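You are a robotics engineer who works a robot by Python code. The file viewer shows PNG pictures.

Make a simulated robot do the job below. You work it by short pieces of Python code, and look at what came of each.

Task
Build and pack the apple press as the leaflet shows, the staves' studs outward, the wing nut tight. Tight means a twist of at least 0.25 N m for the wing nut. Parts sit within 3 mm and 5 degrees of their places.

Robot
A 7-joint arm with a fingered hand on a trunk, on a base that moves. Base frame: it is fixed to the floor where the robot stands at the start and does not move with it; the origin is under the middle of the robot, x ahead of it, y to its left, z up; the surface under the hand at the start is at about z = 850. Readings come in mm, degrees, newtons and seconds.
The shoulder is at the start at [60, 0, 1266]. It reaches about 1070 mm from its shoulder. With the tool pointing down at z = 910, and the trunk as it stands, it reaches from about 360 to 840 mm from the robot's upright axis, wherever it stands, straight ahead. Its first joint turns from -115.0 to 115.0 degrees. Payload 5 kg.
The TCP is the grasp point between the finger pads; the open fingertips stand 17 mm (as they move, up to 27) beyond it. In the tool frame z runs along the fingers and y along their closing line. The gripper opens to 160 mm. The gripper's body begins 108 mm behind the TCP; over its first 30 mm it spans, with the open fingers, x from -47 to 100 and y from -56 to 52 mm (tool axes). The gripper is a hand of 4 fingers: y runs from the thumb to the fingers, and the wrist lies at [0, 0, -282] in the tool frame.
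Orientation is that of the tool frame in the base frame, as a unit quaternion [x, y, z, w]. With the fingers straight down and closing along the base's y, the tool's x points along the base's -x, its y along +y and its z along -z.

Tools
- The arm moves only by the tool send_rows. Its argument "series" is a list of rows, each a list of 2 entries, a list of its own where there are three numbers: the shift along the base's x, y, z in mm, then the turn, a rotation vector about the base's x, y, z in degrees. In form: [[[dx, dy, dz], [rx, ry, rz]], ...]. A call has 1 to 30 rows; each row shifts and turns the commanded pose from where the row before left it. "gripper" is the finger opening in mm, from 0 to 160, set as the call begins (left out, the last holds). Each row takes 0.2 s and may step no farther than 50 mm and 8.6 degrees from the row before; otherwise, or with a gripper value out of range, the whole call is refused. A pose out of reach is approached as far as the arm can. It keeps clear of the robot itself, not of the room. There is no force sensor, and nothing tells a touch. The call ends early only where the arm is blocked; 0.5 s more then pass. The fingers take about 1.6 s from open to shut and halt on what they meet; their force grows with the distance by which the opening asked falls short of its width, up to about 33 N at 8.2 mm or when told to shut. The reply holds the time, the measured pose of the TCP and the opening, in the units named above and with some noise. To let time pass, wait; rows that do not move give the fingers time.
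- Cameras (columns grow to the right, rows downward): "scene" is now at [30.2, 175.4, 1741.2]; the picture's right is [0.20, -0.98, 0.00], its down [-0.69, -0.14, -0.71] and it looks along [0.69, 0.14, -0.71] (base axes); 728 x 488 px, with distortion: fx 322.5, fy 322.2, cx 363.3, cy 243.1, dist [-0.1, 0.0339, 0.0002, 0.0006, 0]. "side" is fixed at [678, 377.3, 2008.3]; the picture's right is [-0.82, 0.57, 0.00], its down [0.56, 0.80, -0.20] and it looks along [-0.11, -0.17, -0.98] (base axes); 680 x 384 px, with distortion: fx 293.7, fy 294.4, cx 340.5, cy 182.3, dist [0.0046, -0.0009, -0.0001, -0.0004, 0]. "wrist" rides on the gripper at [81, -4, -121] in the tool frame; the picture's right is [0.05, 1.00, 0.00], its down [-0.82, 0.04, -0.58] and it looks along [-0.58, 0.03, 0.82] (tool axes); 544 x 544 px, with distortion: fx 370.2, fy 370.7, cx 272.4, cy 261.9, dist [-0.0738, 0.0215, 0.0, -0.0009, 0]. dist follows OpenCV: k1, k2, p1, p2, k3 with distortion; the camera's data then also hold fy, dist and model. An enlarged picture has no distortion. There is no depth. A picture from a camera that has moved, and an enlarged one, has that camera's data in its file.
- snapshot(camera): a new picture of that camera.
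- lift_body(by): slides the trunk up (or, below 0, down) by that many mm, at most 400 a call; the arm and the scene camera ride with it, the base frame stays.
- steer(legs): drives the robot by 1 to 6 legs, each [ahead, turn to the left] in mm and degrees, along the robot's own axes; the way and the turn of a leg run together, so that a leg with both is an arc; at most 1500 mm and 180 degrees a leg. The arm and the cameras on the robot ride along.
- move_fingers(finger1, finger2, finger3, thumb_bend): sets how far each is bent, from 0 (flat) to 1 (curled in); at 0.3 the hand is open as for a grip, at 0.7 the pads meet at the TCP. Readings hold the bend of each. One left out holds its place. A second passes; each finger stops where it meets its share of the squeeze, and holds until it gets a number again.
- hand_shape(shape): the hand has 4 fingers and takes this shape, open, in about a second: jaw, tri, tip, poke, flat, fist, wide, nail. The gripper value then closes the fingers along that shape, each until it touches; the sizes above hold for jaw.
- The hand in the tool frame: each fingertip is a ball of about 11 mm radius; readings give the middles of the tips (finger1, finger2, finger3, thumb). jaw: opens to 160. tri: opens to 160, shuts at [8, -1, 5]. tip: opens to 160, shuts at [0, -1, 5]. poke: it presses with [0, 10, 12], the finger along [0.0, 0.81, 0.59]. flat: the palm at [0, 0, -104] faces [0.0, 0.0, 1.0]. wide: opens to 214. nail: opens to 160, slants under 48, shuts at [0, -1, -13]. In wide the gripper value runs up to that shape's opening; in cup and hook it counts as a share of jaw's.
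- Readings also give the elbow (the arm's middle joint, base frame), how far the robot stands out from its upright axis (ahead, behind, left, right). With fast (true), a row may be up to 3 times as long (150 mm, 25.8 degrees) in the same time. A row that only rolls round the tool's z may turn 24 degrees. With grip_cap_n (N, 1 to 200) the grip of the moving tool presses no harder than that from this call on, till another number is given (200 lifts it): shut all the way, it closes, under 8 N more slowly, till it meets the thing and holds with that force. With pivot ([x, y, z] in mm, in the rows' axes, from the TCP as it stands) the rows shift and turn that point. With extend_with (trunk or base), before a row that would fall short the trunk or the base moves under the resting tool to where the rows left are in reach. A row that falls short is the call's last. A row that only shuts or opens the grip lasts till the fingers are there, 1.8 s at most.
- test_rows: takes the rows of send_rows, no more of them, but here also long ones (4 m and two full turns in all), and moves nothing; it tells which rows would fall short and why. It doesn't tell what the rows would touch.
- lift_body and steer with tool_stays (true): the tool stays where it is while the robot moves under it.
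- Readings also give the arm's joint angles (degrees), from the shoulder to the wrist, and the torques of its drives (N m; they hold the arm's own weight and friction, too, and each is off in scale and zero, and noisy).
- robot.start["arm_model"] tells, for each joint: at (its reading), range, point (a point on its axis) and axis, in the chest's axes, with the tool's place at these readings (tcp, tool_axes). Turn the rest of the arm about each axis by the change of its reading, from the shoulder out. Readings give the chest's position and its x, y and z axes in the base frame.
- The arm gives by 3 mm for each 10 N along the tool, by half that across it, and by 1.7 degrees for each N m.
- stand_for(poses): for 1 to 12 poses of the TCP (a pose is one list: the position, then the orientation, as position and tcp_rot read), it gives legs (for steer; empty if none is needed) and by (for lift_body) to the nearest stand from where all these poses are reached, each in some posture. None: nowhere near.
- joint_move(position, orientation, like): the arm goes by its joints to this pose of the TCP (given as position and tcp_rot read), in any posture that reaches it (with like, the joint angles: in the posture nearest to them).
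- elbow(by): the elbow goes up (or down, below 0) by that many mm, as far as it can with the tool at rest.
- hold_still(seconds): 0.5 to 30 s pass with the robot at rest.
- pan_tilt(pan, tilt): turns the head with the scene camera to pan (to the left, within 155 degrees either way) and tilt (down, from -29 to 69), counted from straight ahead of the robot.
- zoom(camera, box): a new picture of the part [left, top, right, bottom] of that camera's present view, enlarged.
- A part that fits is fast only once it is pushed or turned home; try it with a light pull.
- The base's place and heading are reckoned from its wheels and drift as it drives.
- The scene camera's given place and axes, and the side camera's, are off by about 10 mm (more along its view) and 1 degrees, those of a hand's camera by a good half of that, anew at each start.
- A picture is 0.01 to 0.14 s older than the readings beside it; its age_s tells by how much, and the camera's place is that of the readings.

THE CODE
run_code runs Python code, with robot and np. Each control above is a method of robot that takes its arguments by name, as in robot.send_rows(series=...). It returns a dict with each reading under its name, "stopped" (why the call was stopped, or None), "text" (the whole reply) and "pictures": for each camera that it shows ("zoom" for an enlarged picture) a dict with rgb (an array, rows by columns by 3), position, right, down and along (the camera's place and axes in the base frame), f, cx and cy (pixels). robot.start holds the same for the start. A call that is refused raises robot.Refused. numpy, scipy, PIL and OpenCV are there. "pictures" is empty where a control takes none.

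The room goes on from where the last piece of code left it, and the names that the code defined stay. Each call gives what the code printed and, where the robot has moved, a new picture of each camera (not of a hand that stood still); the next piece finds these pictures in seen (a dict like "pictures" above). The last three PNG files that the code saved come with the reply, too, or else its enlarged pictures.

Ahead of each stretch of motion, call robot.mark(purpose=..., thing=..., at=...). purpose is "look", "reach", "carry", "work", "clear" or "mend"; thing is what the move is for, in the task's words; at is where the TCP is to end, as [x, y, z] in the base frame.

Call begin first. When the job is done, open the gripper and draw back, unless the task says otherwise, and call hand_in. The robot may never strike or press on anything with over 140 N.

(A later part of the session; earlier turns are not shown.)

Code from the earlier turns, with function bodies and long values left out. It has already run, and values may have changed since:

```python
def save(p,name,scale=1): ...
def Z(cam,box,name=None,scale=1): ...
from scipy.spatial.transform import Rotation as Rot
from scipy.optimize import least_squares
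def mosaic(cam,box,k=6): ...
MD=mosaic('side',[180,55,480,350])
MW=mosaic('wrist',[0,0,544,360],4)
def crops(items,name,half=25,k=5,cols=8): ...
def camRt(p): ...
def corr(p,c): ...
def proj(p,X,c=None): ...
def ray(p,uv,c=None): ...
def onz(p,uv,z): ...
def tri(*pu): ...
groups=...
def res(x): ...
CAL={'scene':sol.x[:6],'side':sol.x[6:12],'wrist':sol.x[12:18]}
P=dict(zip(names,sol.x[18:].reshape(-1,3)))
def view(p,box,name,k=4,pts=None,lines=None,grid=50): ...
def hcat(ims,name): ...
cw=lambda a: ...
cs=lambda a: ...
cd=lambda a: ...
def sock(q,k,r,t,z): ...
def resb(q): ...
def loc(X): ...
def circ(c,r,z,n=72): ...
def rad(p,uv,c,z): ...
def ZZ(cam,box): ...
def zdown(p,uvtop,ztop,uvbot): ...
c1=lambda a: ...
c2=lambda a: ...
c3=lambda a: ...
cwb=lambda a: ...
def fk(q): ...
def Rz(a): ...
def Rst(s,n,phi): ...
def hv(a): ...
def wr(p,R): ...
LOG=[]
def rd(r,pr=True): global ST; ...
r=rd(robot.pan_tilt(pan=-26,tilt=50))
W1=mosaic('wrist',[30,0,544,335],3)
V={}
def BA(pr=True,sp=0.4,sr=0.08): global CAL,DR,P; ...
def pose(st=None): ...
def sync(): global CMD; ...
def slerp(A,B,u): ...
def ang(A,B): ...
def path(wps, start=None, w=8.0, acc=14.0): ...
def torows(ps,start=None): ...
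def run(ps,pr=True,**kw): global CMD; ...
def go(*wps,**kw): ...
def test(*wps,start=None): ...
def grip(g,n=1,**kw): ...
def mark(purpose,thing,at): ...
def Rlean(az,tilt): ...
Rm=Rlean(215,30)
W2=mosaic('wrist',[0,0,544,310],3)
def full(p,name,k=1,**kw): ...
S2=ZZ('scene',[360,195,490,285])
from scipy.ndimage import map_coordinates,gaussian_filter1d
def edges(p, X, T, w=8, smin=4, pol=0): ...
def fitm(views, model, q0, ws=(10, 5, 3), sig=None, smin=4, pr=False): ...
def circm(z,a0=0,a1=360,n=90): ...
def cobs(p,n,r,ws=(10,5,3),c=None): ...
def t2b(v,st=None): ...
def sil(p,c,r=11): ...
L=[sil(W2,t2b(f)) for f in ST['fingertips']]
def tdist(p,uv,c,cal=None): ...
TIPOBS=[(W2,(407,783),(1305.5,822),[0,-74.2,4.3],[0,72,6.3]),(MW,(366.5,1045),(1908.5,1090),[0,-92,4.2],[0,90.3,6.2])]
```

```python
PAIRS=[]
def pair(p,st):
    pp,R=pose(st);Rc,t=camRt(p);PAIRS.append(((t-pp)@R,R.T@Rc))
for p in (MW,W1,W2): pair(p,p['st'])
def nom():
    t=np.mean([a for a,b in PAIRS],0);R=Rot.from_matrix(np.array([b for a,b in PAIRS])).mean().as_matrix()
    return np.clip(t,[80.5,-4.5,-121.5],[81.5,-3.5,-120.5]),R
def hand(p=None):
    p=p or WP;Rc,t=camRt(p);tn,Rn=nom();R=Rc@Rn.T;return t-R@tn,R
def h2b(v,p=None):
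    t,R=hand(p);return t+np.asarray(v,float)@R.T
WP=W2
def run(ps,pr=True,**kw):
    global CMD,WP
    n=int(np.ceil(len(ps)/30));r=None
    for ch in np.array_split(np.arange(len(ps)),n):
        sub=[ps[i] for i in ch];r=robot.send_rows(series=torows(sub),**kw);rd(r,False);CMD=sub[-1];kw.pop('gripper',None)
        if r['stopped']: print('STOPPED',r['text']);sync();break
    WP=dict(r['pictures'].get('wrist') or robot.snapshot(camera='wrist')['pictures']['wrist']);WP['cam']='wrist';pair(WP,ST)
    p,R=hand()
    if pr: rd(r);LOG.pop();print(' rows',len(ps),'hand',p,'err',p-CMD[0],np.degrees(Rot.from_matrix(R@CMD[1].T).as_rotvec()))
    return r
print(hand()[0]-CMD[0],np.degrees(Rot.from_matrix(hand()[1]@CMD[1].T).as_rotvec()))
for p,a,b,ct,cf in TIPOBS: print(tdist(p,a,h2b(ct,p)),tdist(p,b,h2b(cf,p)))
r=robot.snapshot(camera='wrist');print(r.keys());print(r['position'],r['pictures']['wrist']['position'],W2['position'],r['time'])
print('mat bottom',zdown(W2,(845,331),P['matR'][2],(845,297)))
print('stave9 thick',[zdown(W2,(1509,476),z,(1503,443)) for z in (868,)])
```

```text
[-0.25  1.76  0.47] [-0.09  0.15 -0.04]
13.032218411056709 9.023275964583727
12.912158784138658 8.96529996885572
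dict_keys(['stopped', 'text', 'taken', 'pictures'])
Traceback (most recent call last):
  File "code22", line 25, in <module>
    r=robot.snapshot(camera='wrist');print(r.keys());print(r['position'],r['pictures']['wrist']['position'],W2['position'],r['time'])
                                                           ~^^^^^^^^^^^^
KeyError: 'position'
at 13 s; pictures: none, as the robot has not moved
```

```python
import inspect
def BA(pr=True,sp=0.25,sr=0.04):
    global CAL,P,DR
    vn=list(V);nm=sorted({n for v in V.values() for n in v['obs']})
    for n in nm:
        if n not in P: P[n]=tri(*[(v['p'],v['obs'][n]) for v in V.values() if n in v['obs']])
    ix={n:i for i,n in enumerate(nm)};nv=len(vn);cams=['scene','side','wrist']
    D=[(camRt(V[k]['p']),V[k]['p'],np.array([ix[n] for n in V[k]['obs']]),np.array(list(V[k]['obs'].values()),float),V[k]['ep'],V[k].get('s',0.7)) for k in vn]
    def parts(x):
        C=x[:18].reshape(3,6);dr=x[18:21];E=x[21:21+6*nv].reshape(-1,6);X=x[21+6*nv:].reshape(-1,3);out=[]
        for ((R,t),p,ii,uv,ep,s),e in zip(D,E):
            c=C[cams.index(p['cam'])]+e
            Rc=R@Rot.from_rotvec(np.radians(c[3:])).as_matrix();tc=t+R@c[:3]
            if ep==0: Q=Rz(dr[2]);Rc=Q@Rc;tc=Q@tc+[dr[0],dr[1],0]
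            Y=(X[ii]-tc)@Rc;out.append(np.c_[p['cx']+p['f']*Y[:,0]/Y[:,2],p['cy']+p['f']*Y[:,1]/Y[:,2]]-uv)
        return C,dr,E,X,out
    def res(x):
        C,dr,E,X,out=parts(x)
        r=[(o/d[5]).ravel() for o,d in zip(out,D)]
        r.append((C/(np.array([[1],[1.3],[.55]])*[6,6,10,.6,.6,.6])).ravel());r.append(dr/[6,6,.6]);r.append((E/np.array([sp]*3+[sr]*3)).ravel())
        r.append([(C[2,0]+2.6*(C[2,4]-0.09)+1.1)/0.4])
        for g in groups:
            z=X[[ix[n] for n in g if n in ix],2];r.append((z-z.mean())/0.1)
        return np.concatenate(r)
    x0=np.r_[np.concatenate([CAL[c] for c in cams]),DR,np.zeros(6*nv),np.concatenate([P[n] for n in nm])]
    s=least_squares(res,x0,loss='soft_l1',f_scale=2)
    C,DR,E,X,out=parts(s.x);CAL={c:C[i].copy() for i,c in enumerate(cams)};P.update({n:X[ix[n]].copy() for n in nm})
    sd=np.sqrt(np.diag(np.linalg.inv(s.jac.T@s.jac)))
    if pr:
        print('CAL',CAL,'drift',DR,'\n sd wrist',sd[12:18],'tip',P['tip'],'sd',sd[21+6*nv+3*ix['tip']:][:3],'board',P['LBfr'][2])
        for k,o,e in list(zip(vn,out,E))[-(pr if pr>1 else 99):]:
            j=np.argmax((o**2).sum(1));print(' ',k,'rms %.2f'%np.sqrt((o**2).mean()),'worst',list(V[k]['obs'])[j],o[j],'e',e)
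BA(2)
print(P['matR'],'mat bottom',zdown(W2,(845,331),P['matR'][2],(845,297)))
def Rx(a): return Rot.from_euler('x',a,degrees=True).as_matrix()
def pinch(pt,R,width,zf=6.8,zt=4.4,x=0):
    # tool pose that puts the middle between the pads at pt, with the line of the two tips along R's y
    Rt=R@Rx(-np.degrees(np.arctan2(zf-zt,width+22)));return np.array(pt,float)-Rt@[x,0,(zf+zt)/2],Rt
ERR=hand()[0]-CMD[0]
pg,Rg=pinch(P['matR']-[0,0,3.8],Rm,104)
mark('reach','first mat',pg)
go((pg-ERR+[-8,-6,30],Rg,35,15),(pg-ERR,Rg,15));print('want',pg)
```

```text
CAL {'scene': array([-5.42, -6.02, 21.72,  0.13, -0.21, -0.51]), 'side': array([-2.52, -1.12, -5.81,  0.49,  0.27,  0.19]), 'wrist': array([-0.92, -1.37, -0.96, -0.04,  0.03,  0.53])} drift [ 0.1  -0.87 -0.16] 
 sd wrist [0.41 1.13 0.87 0.09 0.08 0.09] tip [ 700.5    -2.67 1045.79] sd [1.4  1.15 1.31] board 859.7392492857385
  W2 rms 0.45 worst matL [0.89 0.2 ] e [ 0.04 -0.01  0.01  0.01  0.02 -0.02]
  S2 rms 0.17 worst cakeF [ 0.3  -0.03] e [-0.01 -0.03 -0.01  0.02 -0.   -0.01]
[621.91 544.81 878.58] mat bottom 870.4066806976118
t 14.5 stop None pos [619.1, 543.0, 878.7] rot [-0.293, 0.92, 0.086, 0.244] gap 124.2 tip 
 tips [[29.9, 122.2, -12.6], [0.0, 71.9, 6.9], [-30.3, 124.6, -15.5], [-0.3, -74.2, 4.3]] bend [0.02, 0.39, 0.01, 0.39] 
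 q [-18.8, 53.7, -3.8, 101.7, -21.4, -6.7, -61.4] tau [-0.38, -29.44, -1.46, -8.04, 0.38, -0.85, 0.09] trunk [23.3, 113.6, 1266.0]
 rows 6 hand [619.2  543.8  878.61] err [-0.72  2.45 -0.55] [-0.13 -0.03  0.03]
want [619.68 543.12 879.63]
at 15 s; pictures: scene, wrist, side
```

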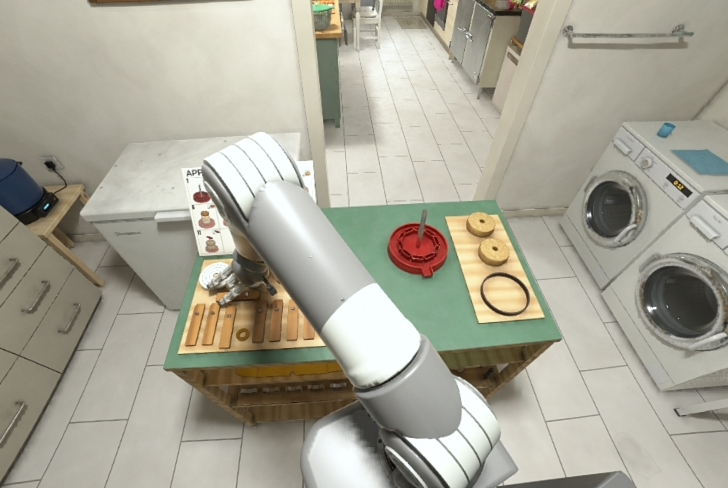

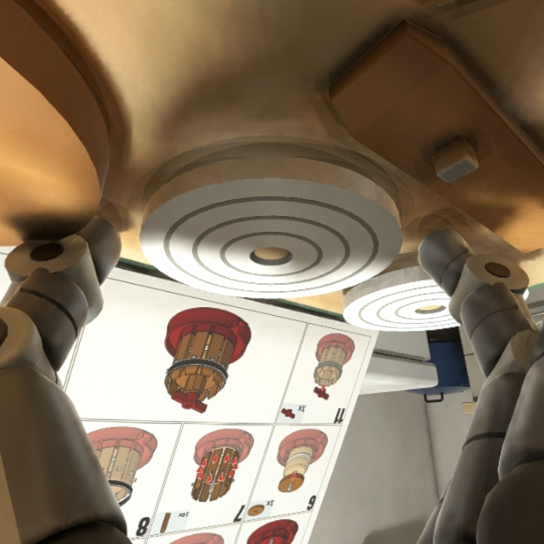

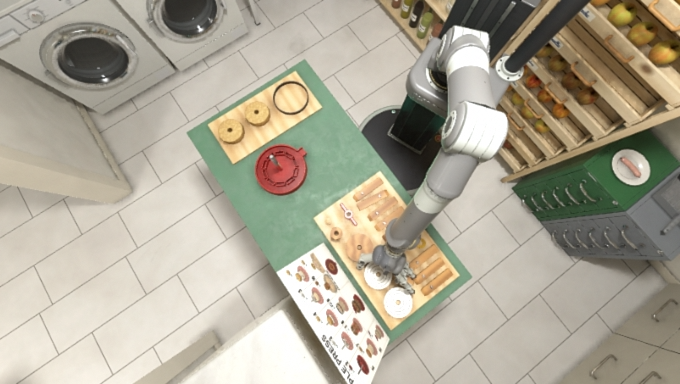

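```python
W3=ZZ('wrist',[110,20,510,340]);W3['st']=dict(ST)
V['W3']=dict(p=W3,ep=1,s=.6,obs=dict(matR=cobs(W3,'matR',8.9,(6,3))))
q=fitm([W3],circm(P['matR'][2]),[*P['matR'][:2],52],(6,3),pr=True)
BA(2)
full(W3,'a.png',2,pts=[P['matR'],P['s9'],P['matL']],lines=[circ(P['matR'],52,P['matR'][2]),circ(P['matR'],52,P['matR'][2]-8)]+[sil(W3,h2b(f)) for f in ST['fingertips']])
print(P['matR'],h2b(ST['fingertips'][1]),h2b(ST['fingertips'][3]))
```

```text
fit [620.17 543.74   8.6 ] n 90 med 0.07 inl 1.0
  fit [620.29 543.82  50.52] n 86 med 0.15 inl 0.97
CAL {'scene': array([-5.28, -6.35, 21.31,  0.11, -0.22, -0.52]), 'side': array([-2.99, -0.9 , -6.49,  0.49,  0.28,  0.17]), 'wrist': array([-0.96, -1.13, -0.72, -0.  ,  0.05,  0.52])} drift [ 0.18 -1.01 -0.16] 
 sd wrist [0.41 1.12 0.88 0.08 0.08 0.09] tip [ 701.     -2.87 1045.45] sd [1.37 1.13 1.31] board 859.1310116978044
  S2 rms 0.16 worst cakeF [ 0.3  -0.04] e [-0.01 -0.03 -0.01  0.02 -0.   -0.01]
  W3 rms 0.24 worst matR [-0.11  0.32] e [-0.07  0.18  0.   -0.01 -0.   -0.  ]
[622.22 545.19 877.89] [580.13 604.35 873.66] [664.3  484.9  873.98]
at 15 s; pictures: a.png
```

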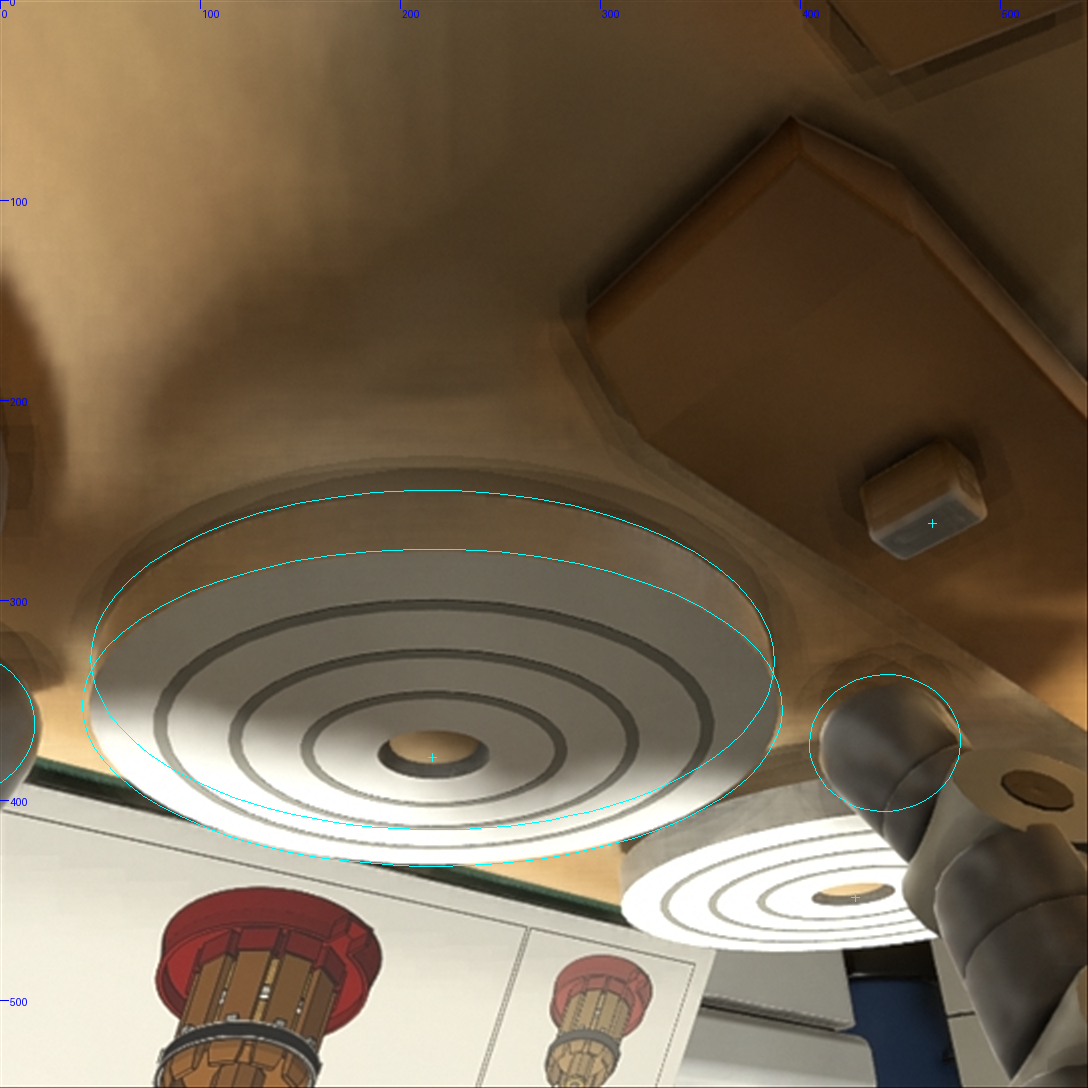

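```python
grip(90,grip_cap_n=15)
mark('carry','first mat',[699,-4,1070])
go((CMD[0]+[0,0,14],None,12),(CMD[0]+[0,0,40],None,25))
```

```text
t 15.6 stop None pos [618.1, 545.0, 879.0] rot [-0.295, 0.92, 0.087, 0.244] gap 97.3 tip 
 tips [[30.3, 115.6, -8.1], [1.0, 56.7, 6.8], [-29.9, 119.1, -9.8], [-0.2, -63.3, 5.5]] bend [0.08, 0.47, 0.06, 0.45] 
 q [-18.7, 53.6, -3.8, 101.8, -21.4, -6.7, -61.5] tau [0.5, -29.48, -3.24, -8.36, 0.45, -0.55, 0.07] trunk [23.0, 113.8, 1266.0]
 rows 1 hand [618.58 544.54 878.81] err [-1.34  3.18 -0.35] [-0.09 -0.06  0.14]
t 16.9 stop None pos [620.4, 543.4, 920.7] rot [-0.292, 0.921, 0.086, 0.243] gap 94.2 tip 
 tips [[30.1, 102.5, 1.9], [-0.4, 56.5, 6.6], [-29.9, 99.7, 3.4], [0.7, -62.8, 4.6]] bend [0.21, 0.47, 0.22, 0.46] 
 q [-16.8, 48.5, -1.5, 103.5, -23.8, -2.5, -62.5] tau [-0.84, -28.45, -0.07, -10.05, 0.2, -0.87, 0.07] trunk [23.4, 113.6, 1266.0]
 rows 4 hand [620.57 543.05 920.16] err [0.64 1.7  1.  ] [-0.12 -0.02  0.  ]
at 17 s; pictures: scene, wrist, side
```

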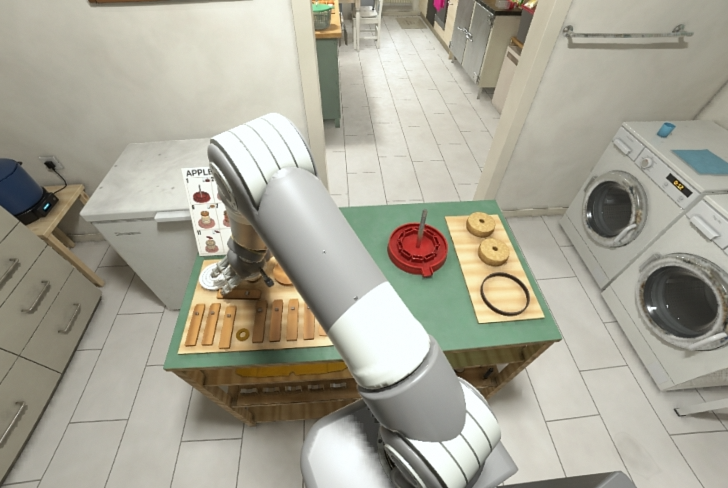

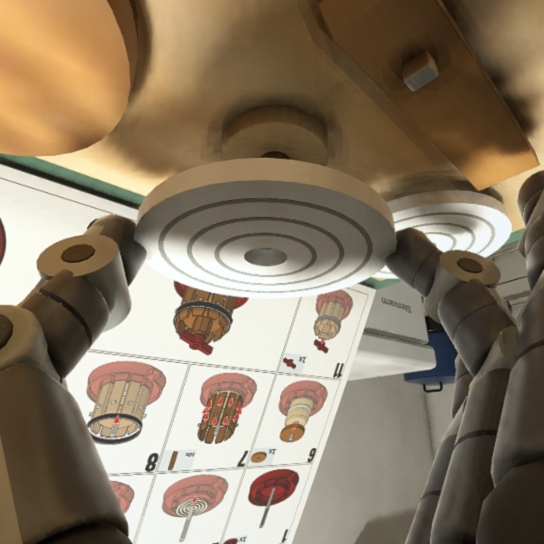

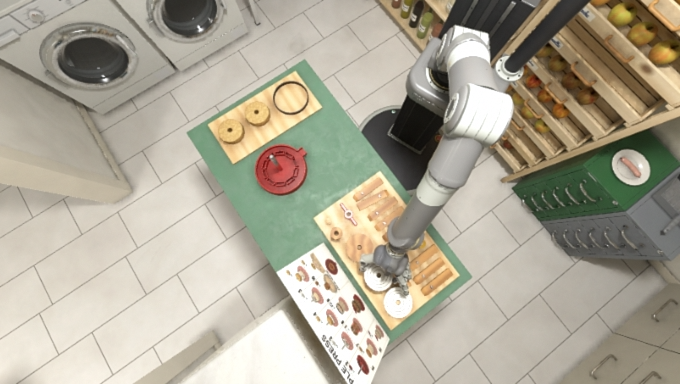

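```python
W4=mosaic('wrist',[70,140,480,320],4);full(W4,'a.png')
S4=ZZ('scene',[190,240,310,320]);save(S4,'b.png',2)
D4=ZZ('side',[335,240,450,305]);save(D4,'c.png',2)
print(W4['rgb'].shape)
```

```text
(748, 1687, 3)
at 17 s; pictures: a.png, b.png, c.png
```

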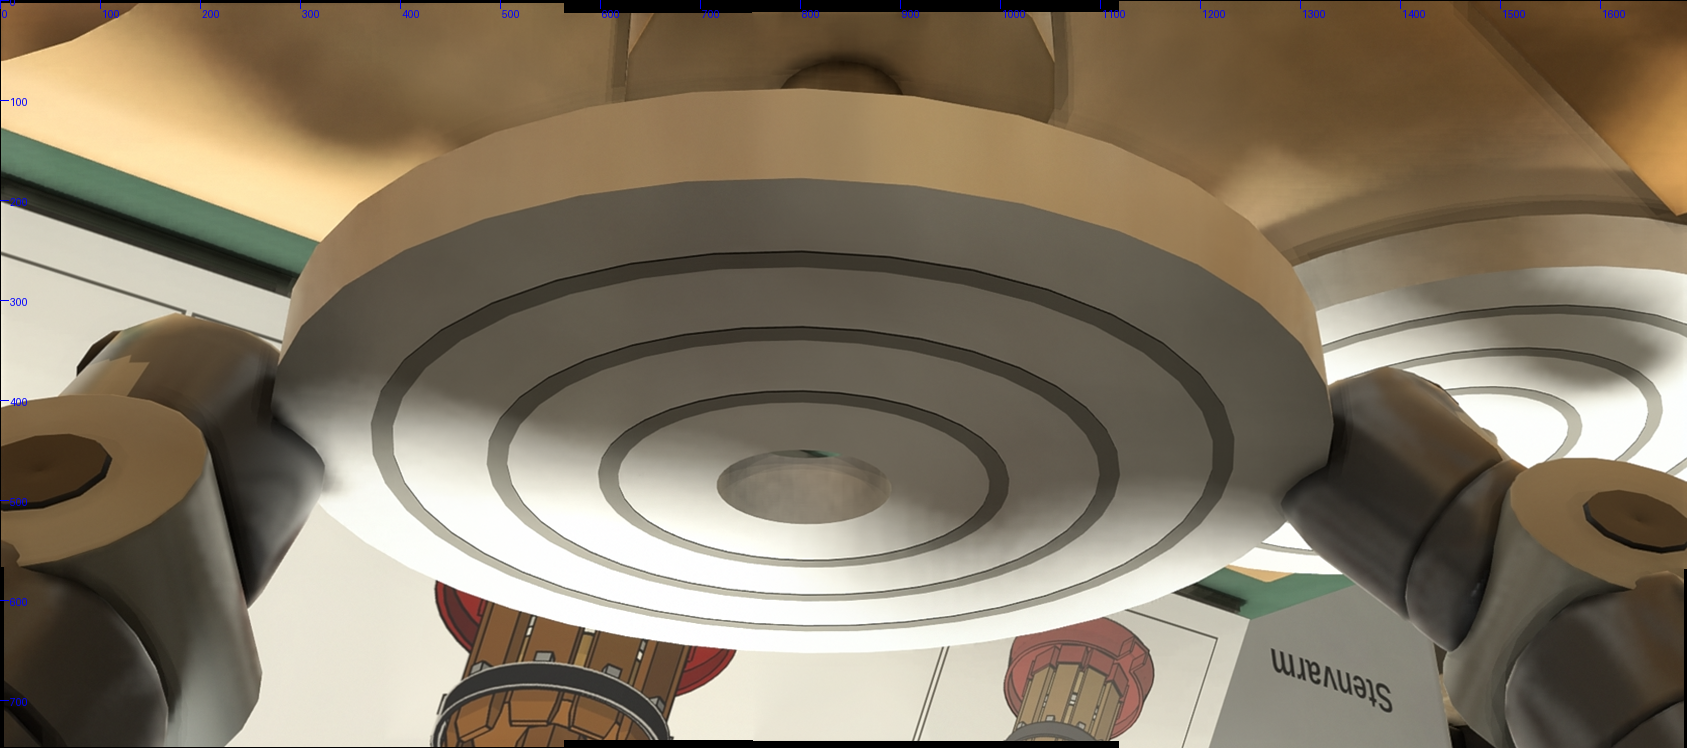

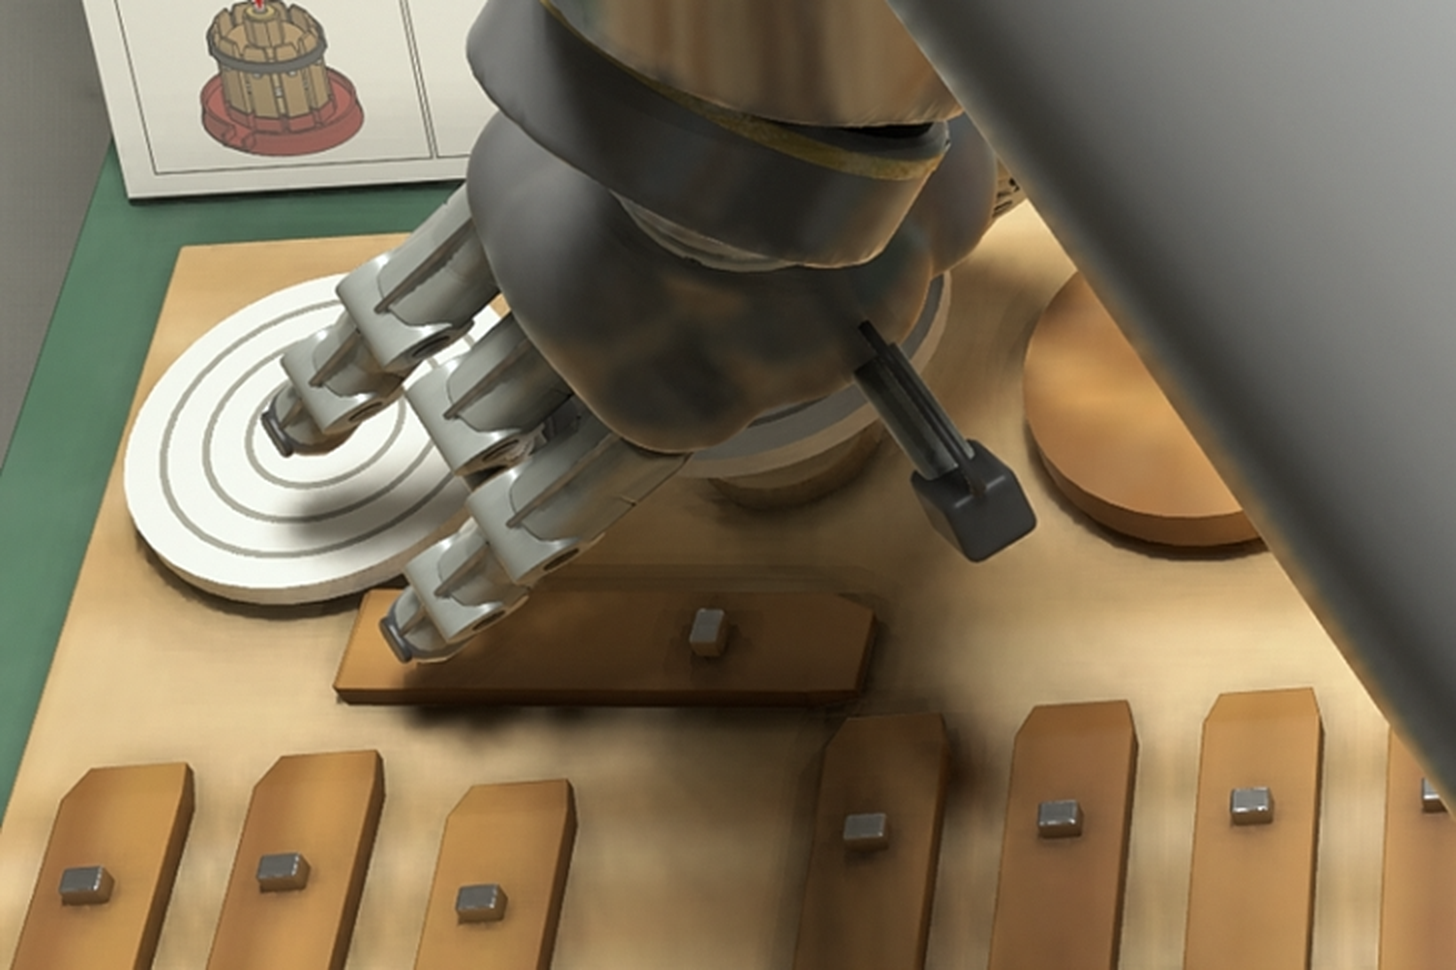

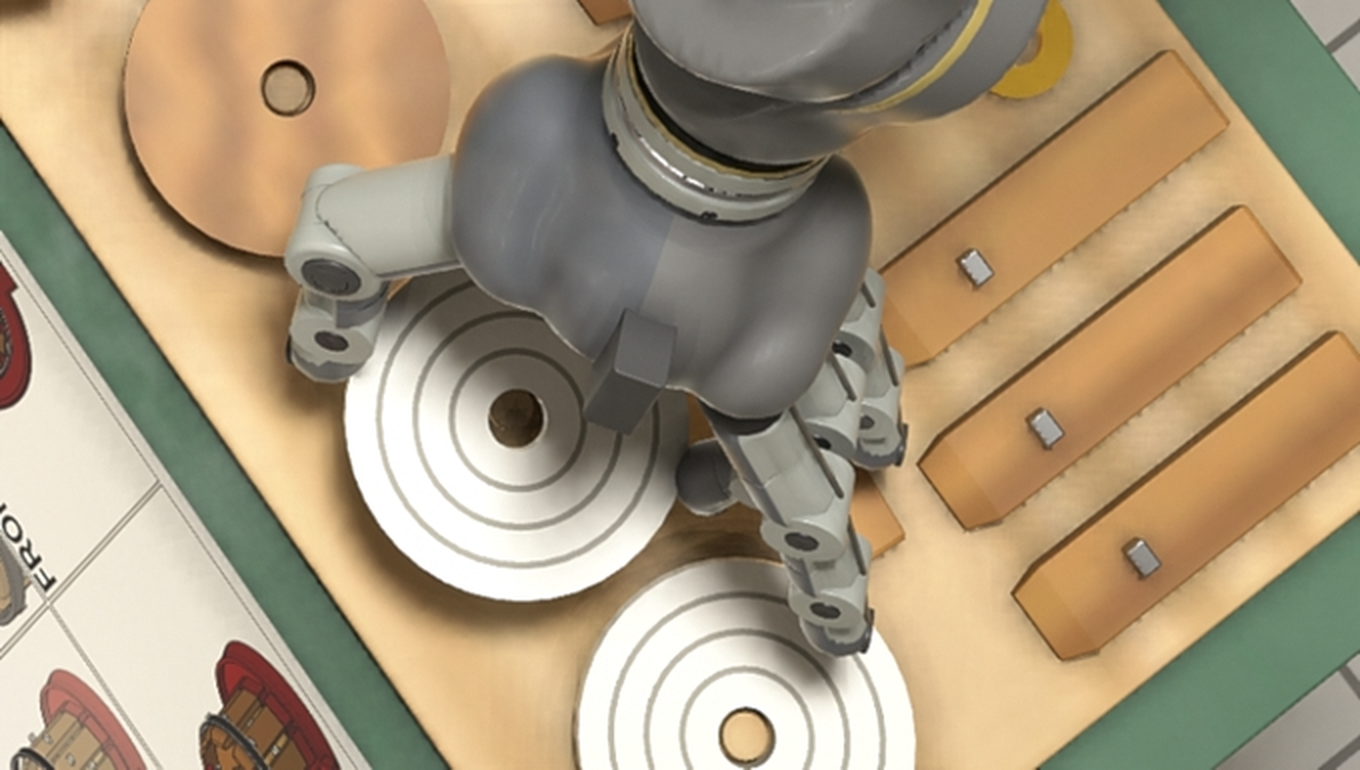

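```python
RR=[fitm([W2],circm(P['matR'][2]),[*P['matR'][:2],r],(4,2))[2] for r in (51.8,42.7,40.7,31.5,29.7,20.5,18.6,8.9)];print(np.round(RR,2))
def discm(radii,dz=None,n=60):
    a=np.linspace(0,2*np.pi,n,endpoint=False);dz=dz or [0]*len(radii)
    U=np.concatenate([np.c_[r*np.cos(a),r*np.sin(a),np.full(n,z)] for r,z in zip(radii,dz)]);T=np.tile(np.c_[-np.sin(a),np.cos(a),0*a],(len(radii),1))
    def m(q,p):
        R=Rot.from_rotvec(np.radians([q[3],q[4],0])).as_matrix();return q[:3]+U@R.T,T@R.T
    return m
D4['cam']='side'
def initdisc(p,pts,c0):
    # pts: list of (uv, radius) picked on the circles
    def res(q):
        R=Rot.from_rotvec(np.radians([q[3],q[4],0])).as_matrix();out=[]
        for uv,r in pts:
            t,d=ray(p,uv);s=((q[:3]-t)@R[:,2])/(d@R[:,2]);out.append(np.linalg.norm(t+s*d-q[:3])-r)
        return np.array(out)
    return least_squares(res,np.r_[c0,0,0]).x
q0=initdisc(W4,[((800,178),RR[0]),((273,400),RR[0]),((1333,410),RR[0]),((820,653),RR[0]),((717,485),8.9),((891,489),8.9),((805,523),8.9),((803,450),8.9),((372,430),RR[1]),((1234,440),RR[1]),((800,251),RR[1])],P['matR']+[0,0,41]);print(q0)
qm=fitm([W4],discm(RR),q0,(6,3),pr=True)
qd=fitm([D4],circm(qm[2]),[qm[0],qm[1],RR[0]],(8,4,2),pr=True)
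hp,hR=hand();print('in tool',(qm[:3]-hp)@hR)
def tool_tri(obs):
    A=np.zeros((3,3));b=np.zeros(3)
    for p,uv,w in obs:
        t,d=ray(p,uv);hp,hR=hand(w);t=(t-hp)@hR;d=d@hR;M=np.eye(3)-np.outer(d,d);A+=M;b+=M@t
    return np.linalg.solve(A,b)
print(tool_tri([(MD,(742,590),MW),(D4,(606/2,425/2),WP)]),tool_tri([(MD,(748,583),MW),(D4,(640/2,380/2),WP)]))
```

```text
[51.95 43.01 40.86 32.03 29.88 21.04 18.89  8.93]
[626.4  543.87 918.61   1.34   1.43]
  fit [626.58 543.93 918.56   0.27   0.62] n 470 med 0.33 inl 0.99
  fit [625.1  542.58  52.01] n 61 med 0.13 inl 0.89
in tool [-3.9  -2.8   4.04]
[ -63.53   -3.45 -135.06] [ -59.78    0.35 -153.84]
at 17 s; pictures: none, as the robot has not moved
```

```python
def cdist(p,X): return np.linalg.norm(X-corr(p,CAL[p['cam']])[1])
q3=fitm([W3],discm([52,43,40.9,32,29.9,21,18.9,8.93]),np.r_[P['matR'],0,0],(4,2),pr=True)
V['W3']['obs']['matR']=tuple(proj(W3,q3[:3]));V['W3']['dist']={'matR':cdist(W3,q3[:3])}
q2=fitm([W2],discm([52,43,40.9,32,29.9,21,18.9,8.93]),np.r_[P['matR'],0,0],(4,2),pr=True)
V['W2']['dist']={'matR':cdist(W2,q2[:3])}
V['W4']=dict(p=W4,ep=1,s=1.,obs={'m4':tuple(proj(W4,qm[:3]))},dist={'m4':cdist(W4,qm[:3])})
V['D4']=dict(p=D4,ep=1,s=.5,obs={'m4':tuple(proj(D4,np.r_[qd[:2],qm[2]])),'matL':cobs(D4,'matL',8.9,(4,2)),'plate':cobs(D4,'plate',8.9,(4,2))})
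def BA(pr=True,sp=0.25,sr=0.04):
    global CAL,P,DR
    vn=list(V);nm=sorted({n for v in V.values() for n in v['obs']})
    for n in nm:
        if n not in P: P[n]=tri(*[(v['p'],v['obs'][n]) for v in V.values() if n in v['obs']])
    ix={n:i for i,n in enumerate(nm)};nv=len(vn);cams=['scene','side','wrist']
    D=[(camRt(V[k]['p']),V[k]['p'],np.array([ix[n] for n in V[k]['obs']]),np.array(list(V[k]['obs'].values()),float),V[k]['ep'],V[k].get('s',0.7),V[k].get('dist',{})) for k in vn]
    def parts(x):
        C=x[:18].reshape(3,6);dr=x[18:21];E=x[21:21+6*nv].reshape(-1,6);X=x[21+6*nv:].reshape(-1,3);out=[];ds=[]
        for ((R,t),p,ii,uv,ep,s,dd),e in zip(D,E):
            c=C[cams.index(p['cam'])]+e*(p['cam']!='side')
            Rc=R@Rot.from_rotvec(np.radians(c[3:])).as_matrix();tc=t+R@c[:3]
            if ep==0: Q=Rz(dr[2]);Rc=Q@Rc;tc=Q@tc+[dr[0],dr[1],0]
            Y=(X[ii]-tc)@Rc;out.append(np.c_[p['cx']+p['f']*Y[:,0]/Y[:,2],p['cy']+p['f']*Y[:,1]/Y[:,2]]-uv)
            for n,d in dd.items(): ds.append((np.linalg.norm(X[ix[n]]-tc)-d)/(0.002*d))
        return C,dr,E,X,out,ds
    def res(x):
        C,dr,E,X,out,ds=parts(x)
        r=[(o/d[5]).ravel() for o,d in zip(out,D)]+[ds]
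        r.append((C/(np.array([[1],[1.3],[.55]])*[6,6,10,.6,.6,.6])).ravel());r.append(dr/[6,6,.6]);r.append((E/np.array([sp]*3+[sr]*3)).ravel())
        r.append([(C[2,0]+2.6*(C[2,4]-0.09)+1.1)/0.4])
        for g in groups:
            z=X[[ix[n] for n in g if n in ix],2];r.append((z-z.mean())/0.1)
        return np.concatenate(r)
    x0=np.r_[np.concatenate([CAL[c] for c in cams]),DR,np.zeros(6*nv),np.concatenate([P[n] for n in nm])]
    s=least_squares(res,x0,loss='soft_l1',f_scale=2)
    C,DR,E,X,out,ds=parts(s.x);CAL={c:C[i].copy() for i,c in enumerate(cams)};P.update({n:X[ix[n]].copy() for n in nm})
    sd=np.sqrt(np.diag(np.linalg.inv(s.jac.T@s.jac)))
    if pr:
        print('CAL',CAL,'drift',DR,'\n sd wrist',sd[12:18],'tip',P['tip'],'sd',sd[21+6*nv+3*ix['tip']:][:3],'board',P['LBfr'][2],'ds',np.round(ds,1))
        for k,o,e in list(zip(vn,out,E))[-(pr if pr>1 else 99):]:
            j=np.argmax((o**2).sum(1));print(' ',k,'rms %.2f'%np.sqrt((o**2).mean()),'worst',list(V[k]['obs'])[j],o[j],'e',e)
BA()
hp,hR=hand(W4);inh=(P['m4']-hp)@hR;print(inh)
ERR=hand()[0]-CMD[0];Rc=CMD[1]
tgt=np.r_[P['tip'][:2],P['tip'][2]+8+14]-Rc@inh-ERR;print(tgt)
wps=[(CMD[0]+[-10,-60,150],Rc,45,90),(tgt+[0,40,25],Rc,45,35),(tgt,Rc,25)]
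test(*wps)
```

```text
fit [623.5  546.34 876.8   -0.12  -0.01] n 478 med 0.18 inl 1.0
  fit [623.03 545.45 877.87  -0.07  -0.02] n 480 med 0.2 inl 1.0
  fit [621.15 664.73   8.81] n 82 med 0.04 inl 1.0
  fit [622.94 424.86   8.81] n 90 med 0.11 inl 1.0
CAL {'scene': array([-4.93, -7.07, 18.79,  0.14, -0.24, -0.56]), 'side': array([ -3.43,  -0.37, -10.11,   0.51,   0.26,   0.13]), 'wrist': array([-1.  , -0.54, -1.46, -0.06,  0.07,  0.48])} drift [ 0.4  -1.23 -0.17] 
 sd wrist [0.41 1.15 0.85 0.08 0.07 0.09] tip [ 702.5    -3.67 1045.83] sd [1.29 1.06 1.32] board 859.2250883053034 ds [ 0.9 -0.8 -0.6]
  D rms 0.33 worst s4 [ 0.5  -0.64] e [ 0. -0. -0.  0.  0. -0.]
  S rms 0.38 worst cakeN [0.47 1.16] e [-0.08  0.03 -0.01 -0.01 -0.03  0.01]
  W rms 0.29 worst s2 [-0.37 -0.64] e [-0.07  0.13 -0.11 -0.03 -0.01 -0.  ]
  W1 rms 0.37 worst s9 [ 0.65 -0.98] e [ 0.05 -0.07  0.05  0.01 -0.01  0.03]
  S1 rms 0.44 worst RBnl [1.31 0.55] e [ 0.06 -0.02  0.03 -0.    0.02 -0.  ]
  W2 rms 0.60 worst LBfl [-0.34 -1.23] e [ 0.15 -0.12  0.45  0.02  0.03 -0.02]
  S2 rms 0.17 worst cakeF [ 0.31 -0.06] e [ 0.   -0.02 -0.01  0.01  0.01 -0.  ]
  W3 rms 0.17 worst matR [-0.08  0.23] e [-0.04  0.13 -0.16 -0.01 -0.   -0.  ]
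  W4 rms 0.12 worst m4 [-0.1  -0.13] e [-0.06 -0.08 -0.13  0.01 -0.    0.  ]
  D4 rms 0.28 worst plate [0.27 0.43] e [-0. -0. -0. -0. -0. -0.]
[-3.82 -2.87  2.82]
[ 696.35   -5.78 1067.41]
every row is in reach
fingertips at the last pose, as now bent (base frame): [[617.0, 63.0, 1054.0], [666.0, 42.0, 1065.0], [661.0, 91.0, 1083.0], [735.0, -56.0, 1064.0]]
at 17 s; pictures: scene, wrist, side
```

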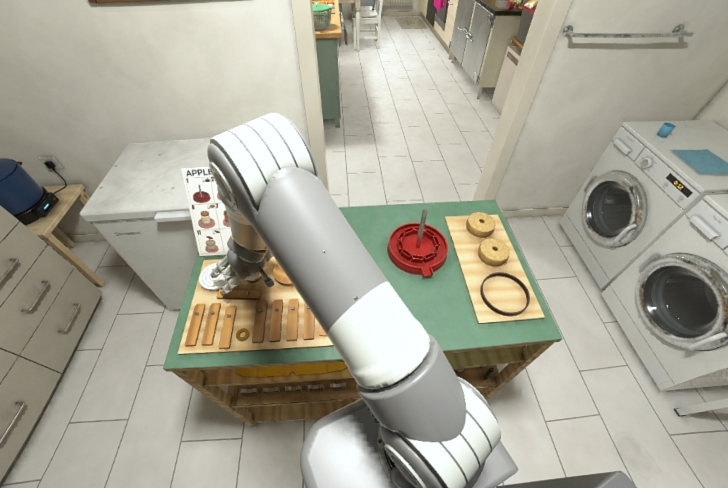

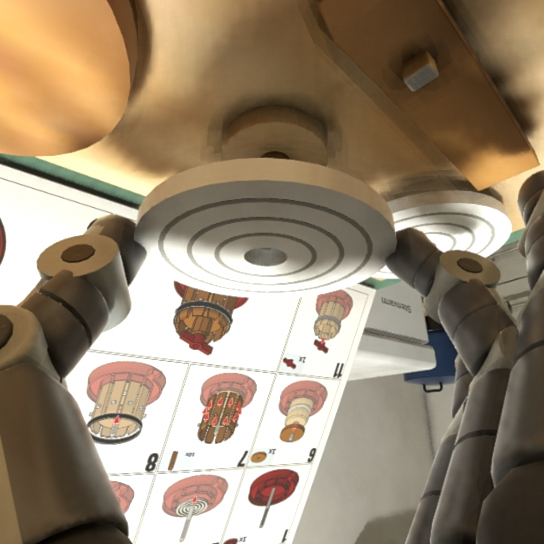

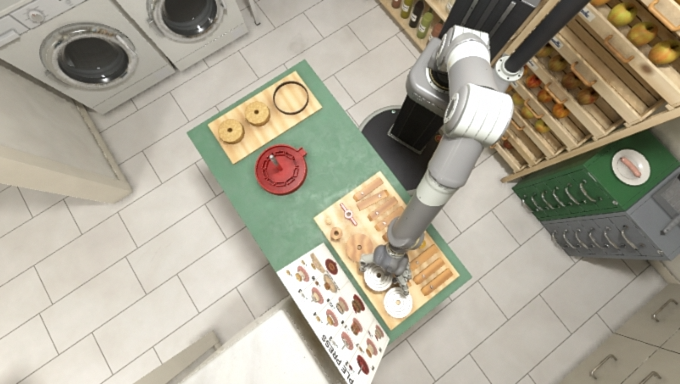

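```python
mark('carry','first mat',tgt)
go(*wps)
W5=mosaic('wrist',[70,0,480,320],3);full(W5,'a.png')
D5=ZZ('side',[225,130,340,195]);save(D5,'b.png',2)
S5=ZZ('scene',[360,175,490,285]);save(S5,'c.png',2)
```

```text
t 20.8 stop None pos [697.3, -6.6, 1070.0] rot [-0.292, 0.921, 0.089, 0.242] gap 106.7 tip 
 tips [[30.2, 98.5, 3.6], [0.4, 56.2, 5.5], [-29.9, 93.9, 4.1], [-0.1, -64.2, 4.0]] bend [0.24, 0.47, 0.27, 0.41] 
 q [85.4, 48.5, 55.3, 100.8, -31.7, 38.0, -143.5] tau [-0.79, -24.2, 9.15, -9.49, 0.6, -0.49, 0.13] trunk [23.5, 113.4, 1265.6]
 rows 17 hand [ 698.6    -6.78 1070.94] err [ 2.24 -1.    3.53] [0.1  0.36 0.11]
at 21 s; pictures: scene, wrist, side, a.png, b.png, c.png
```

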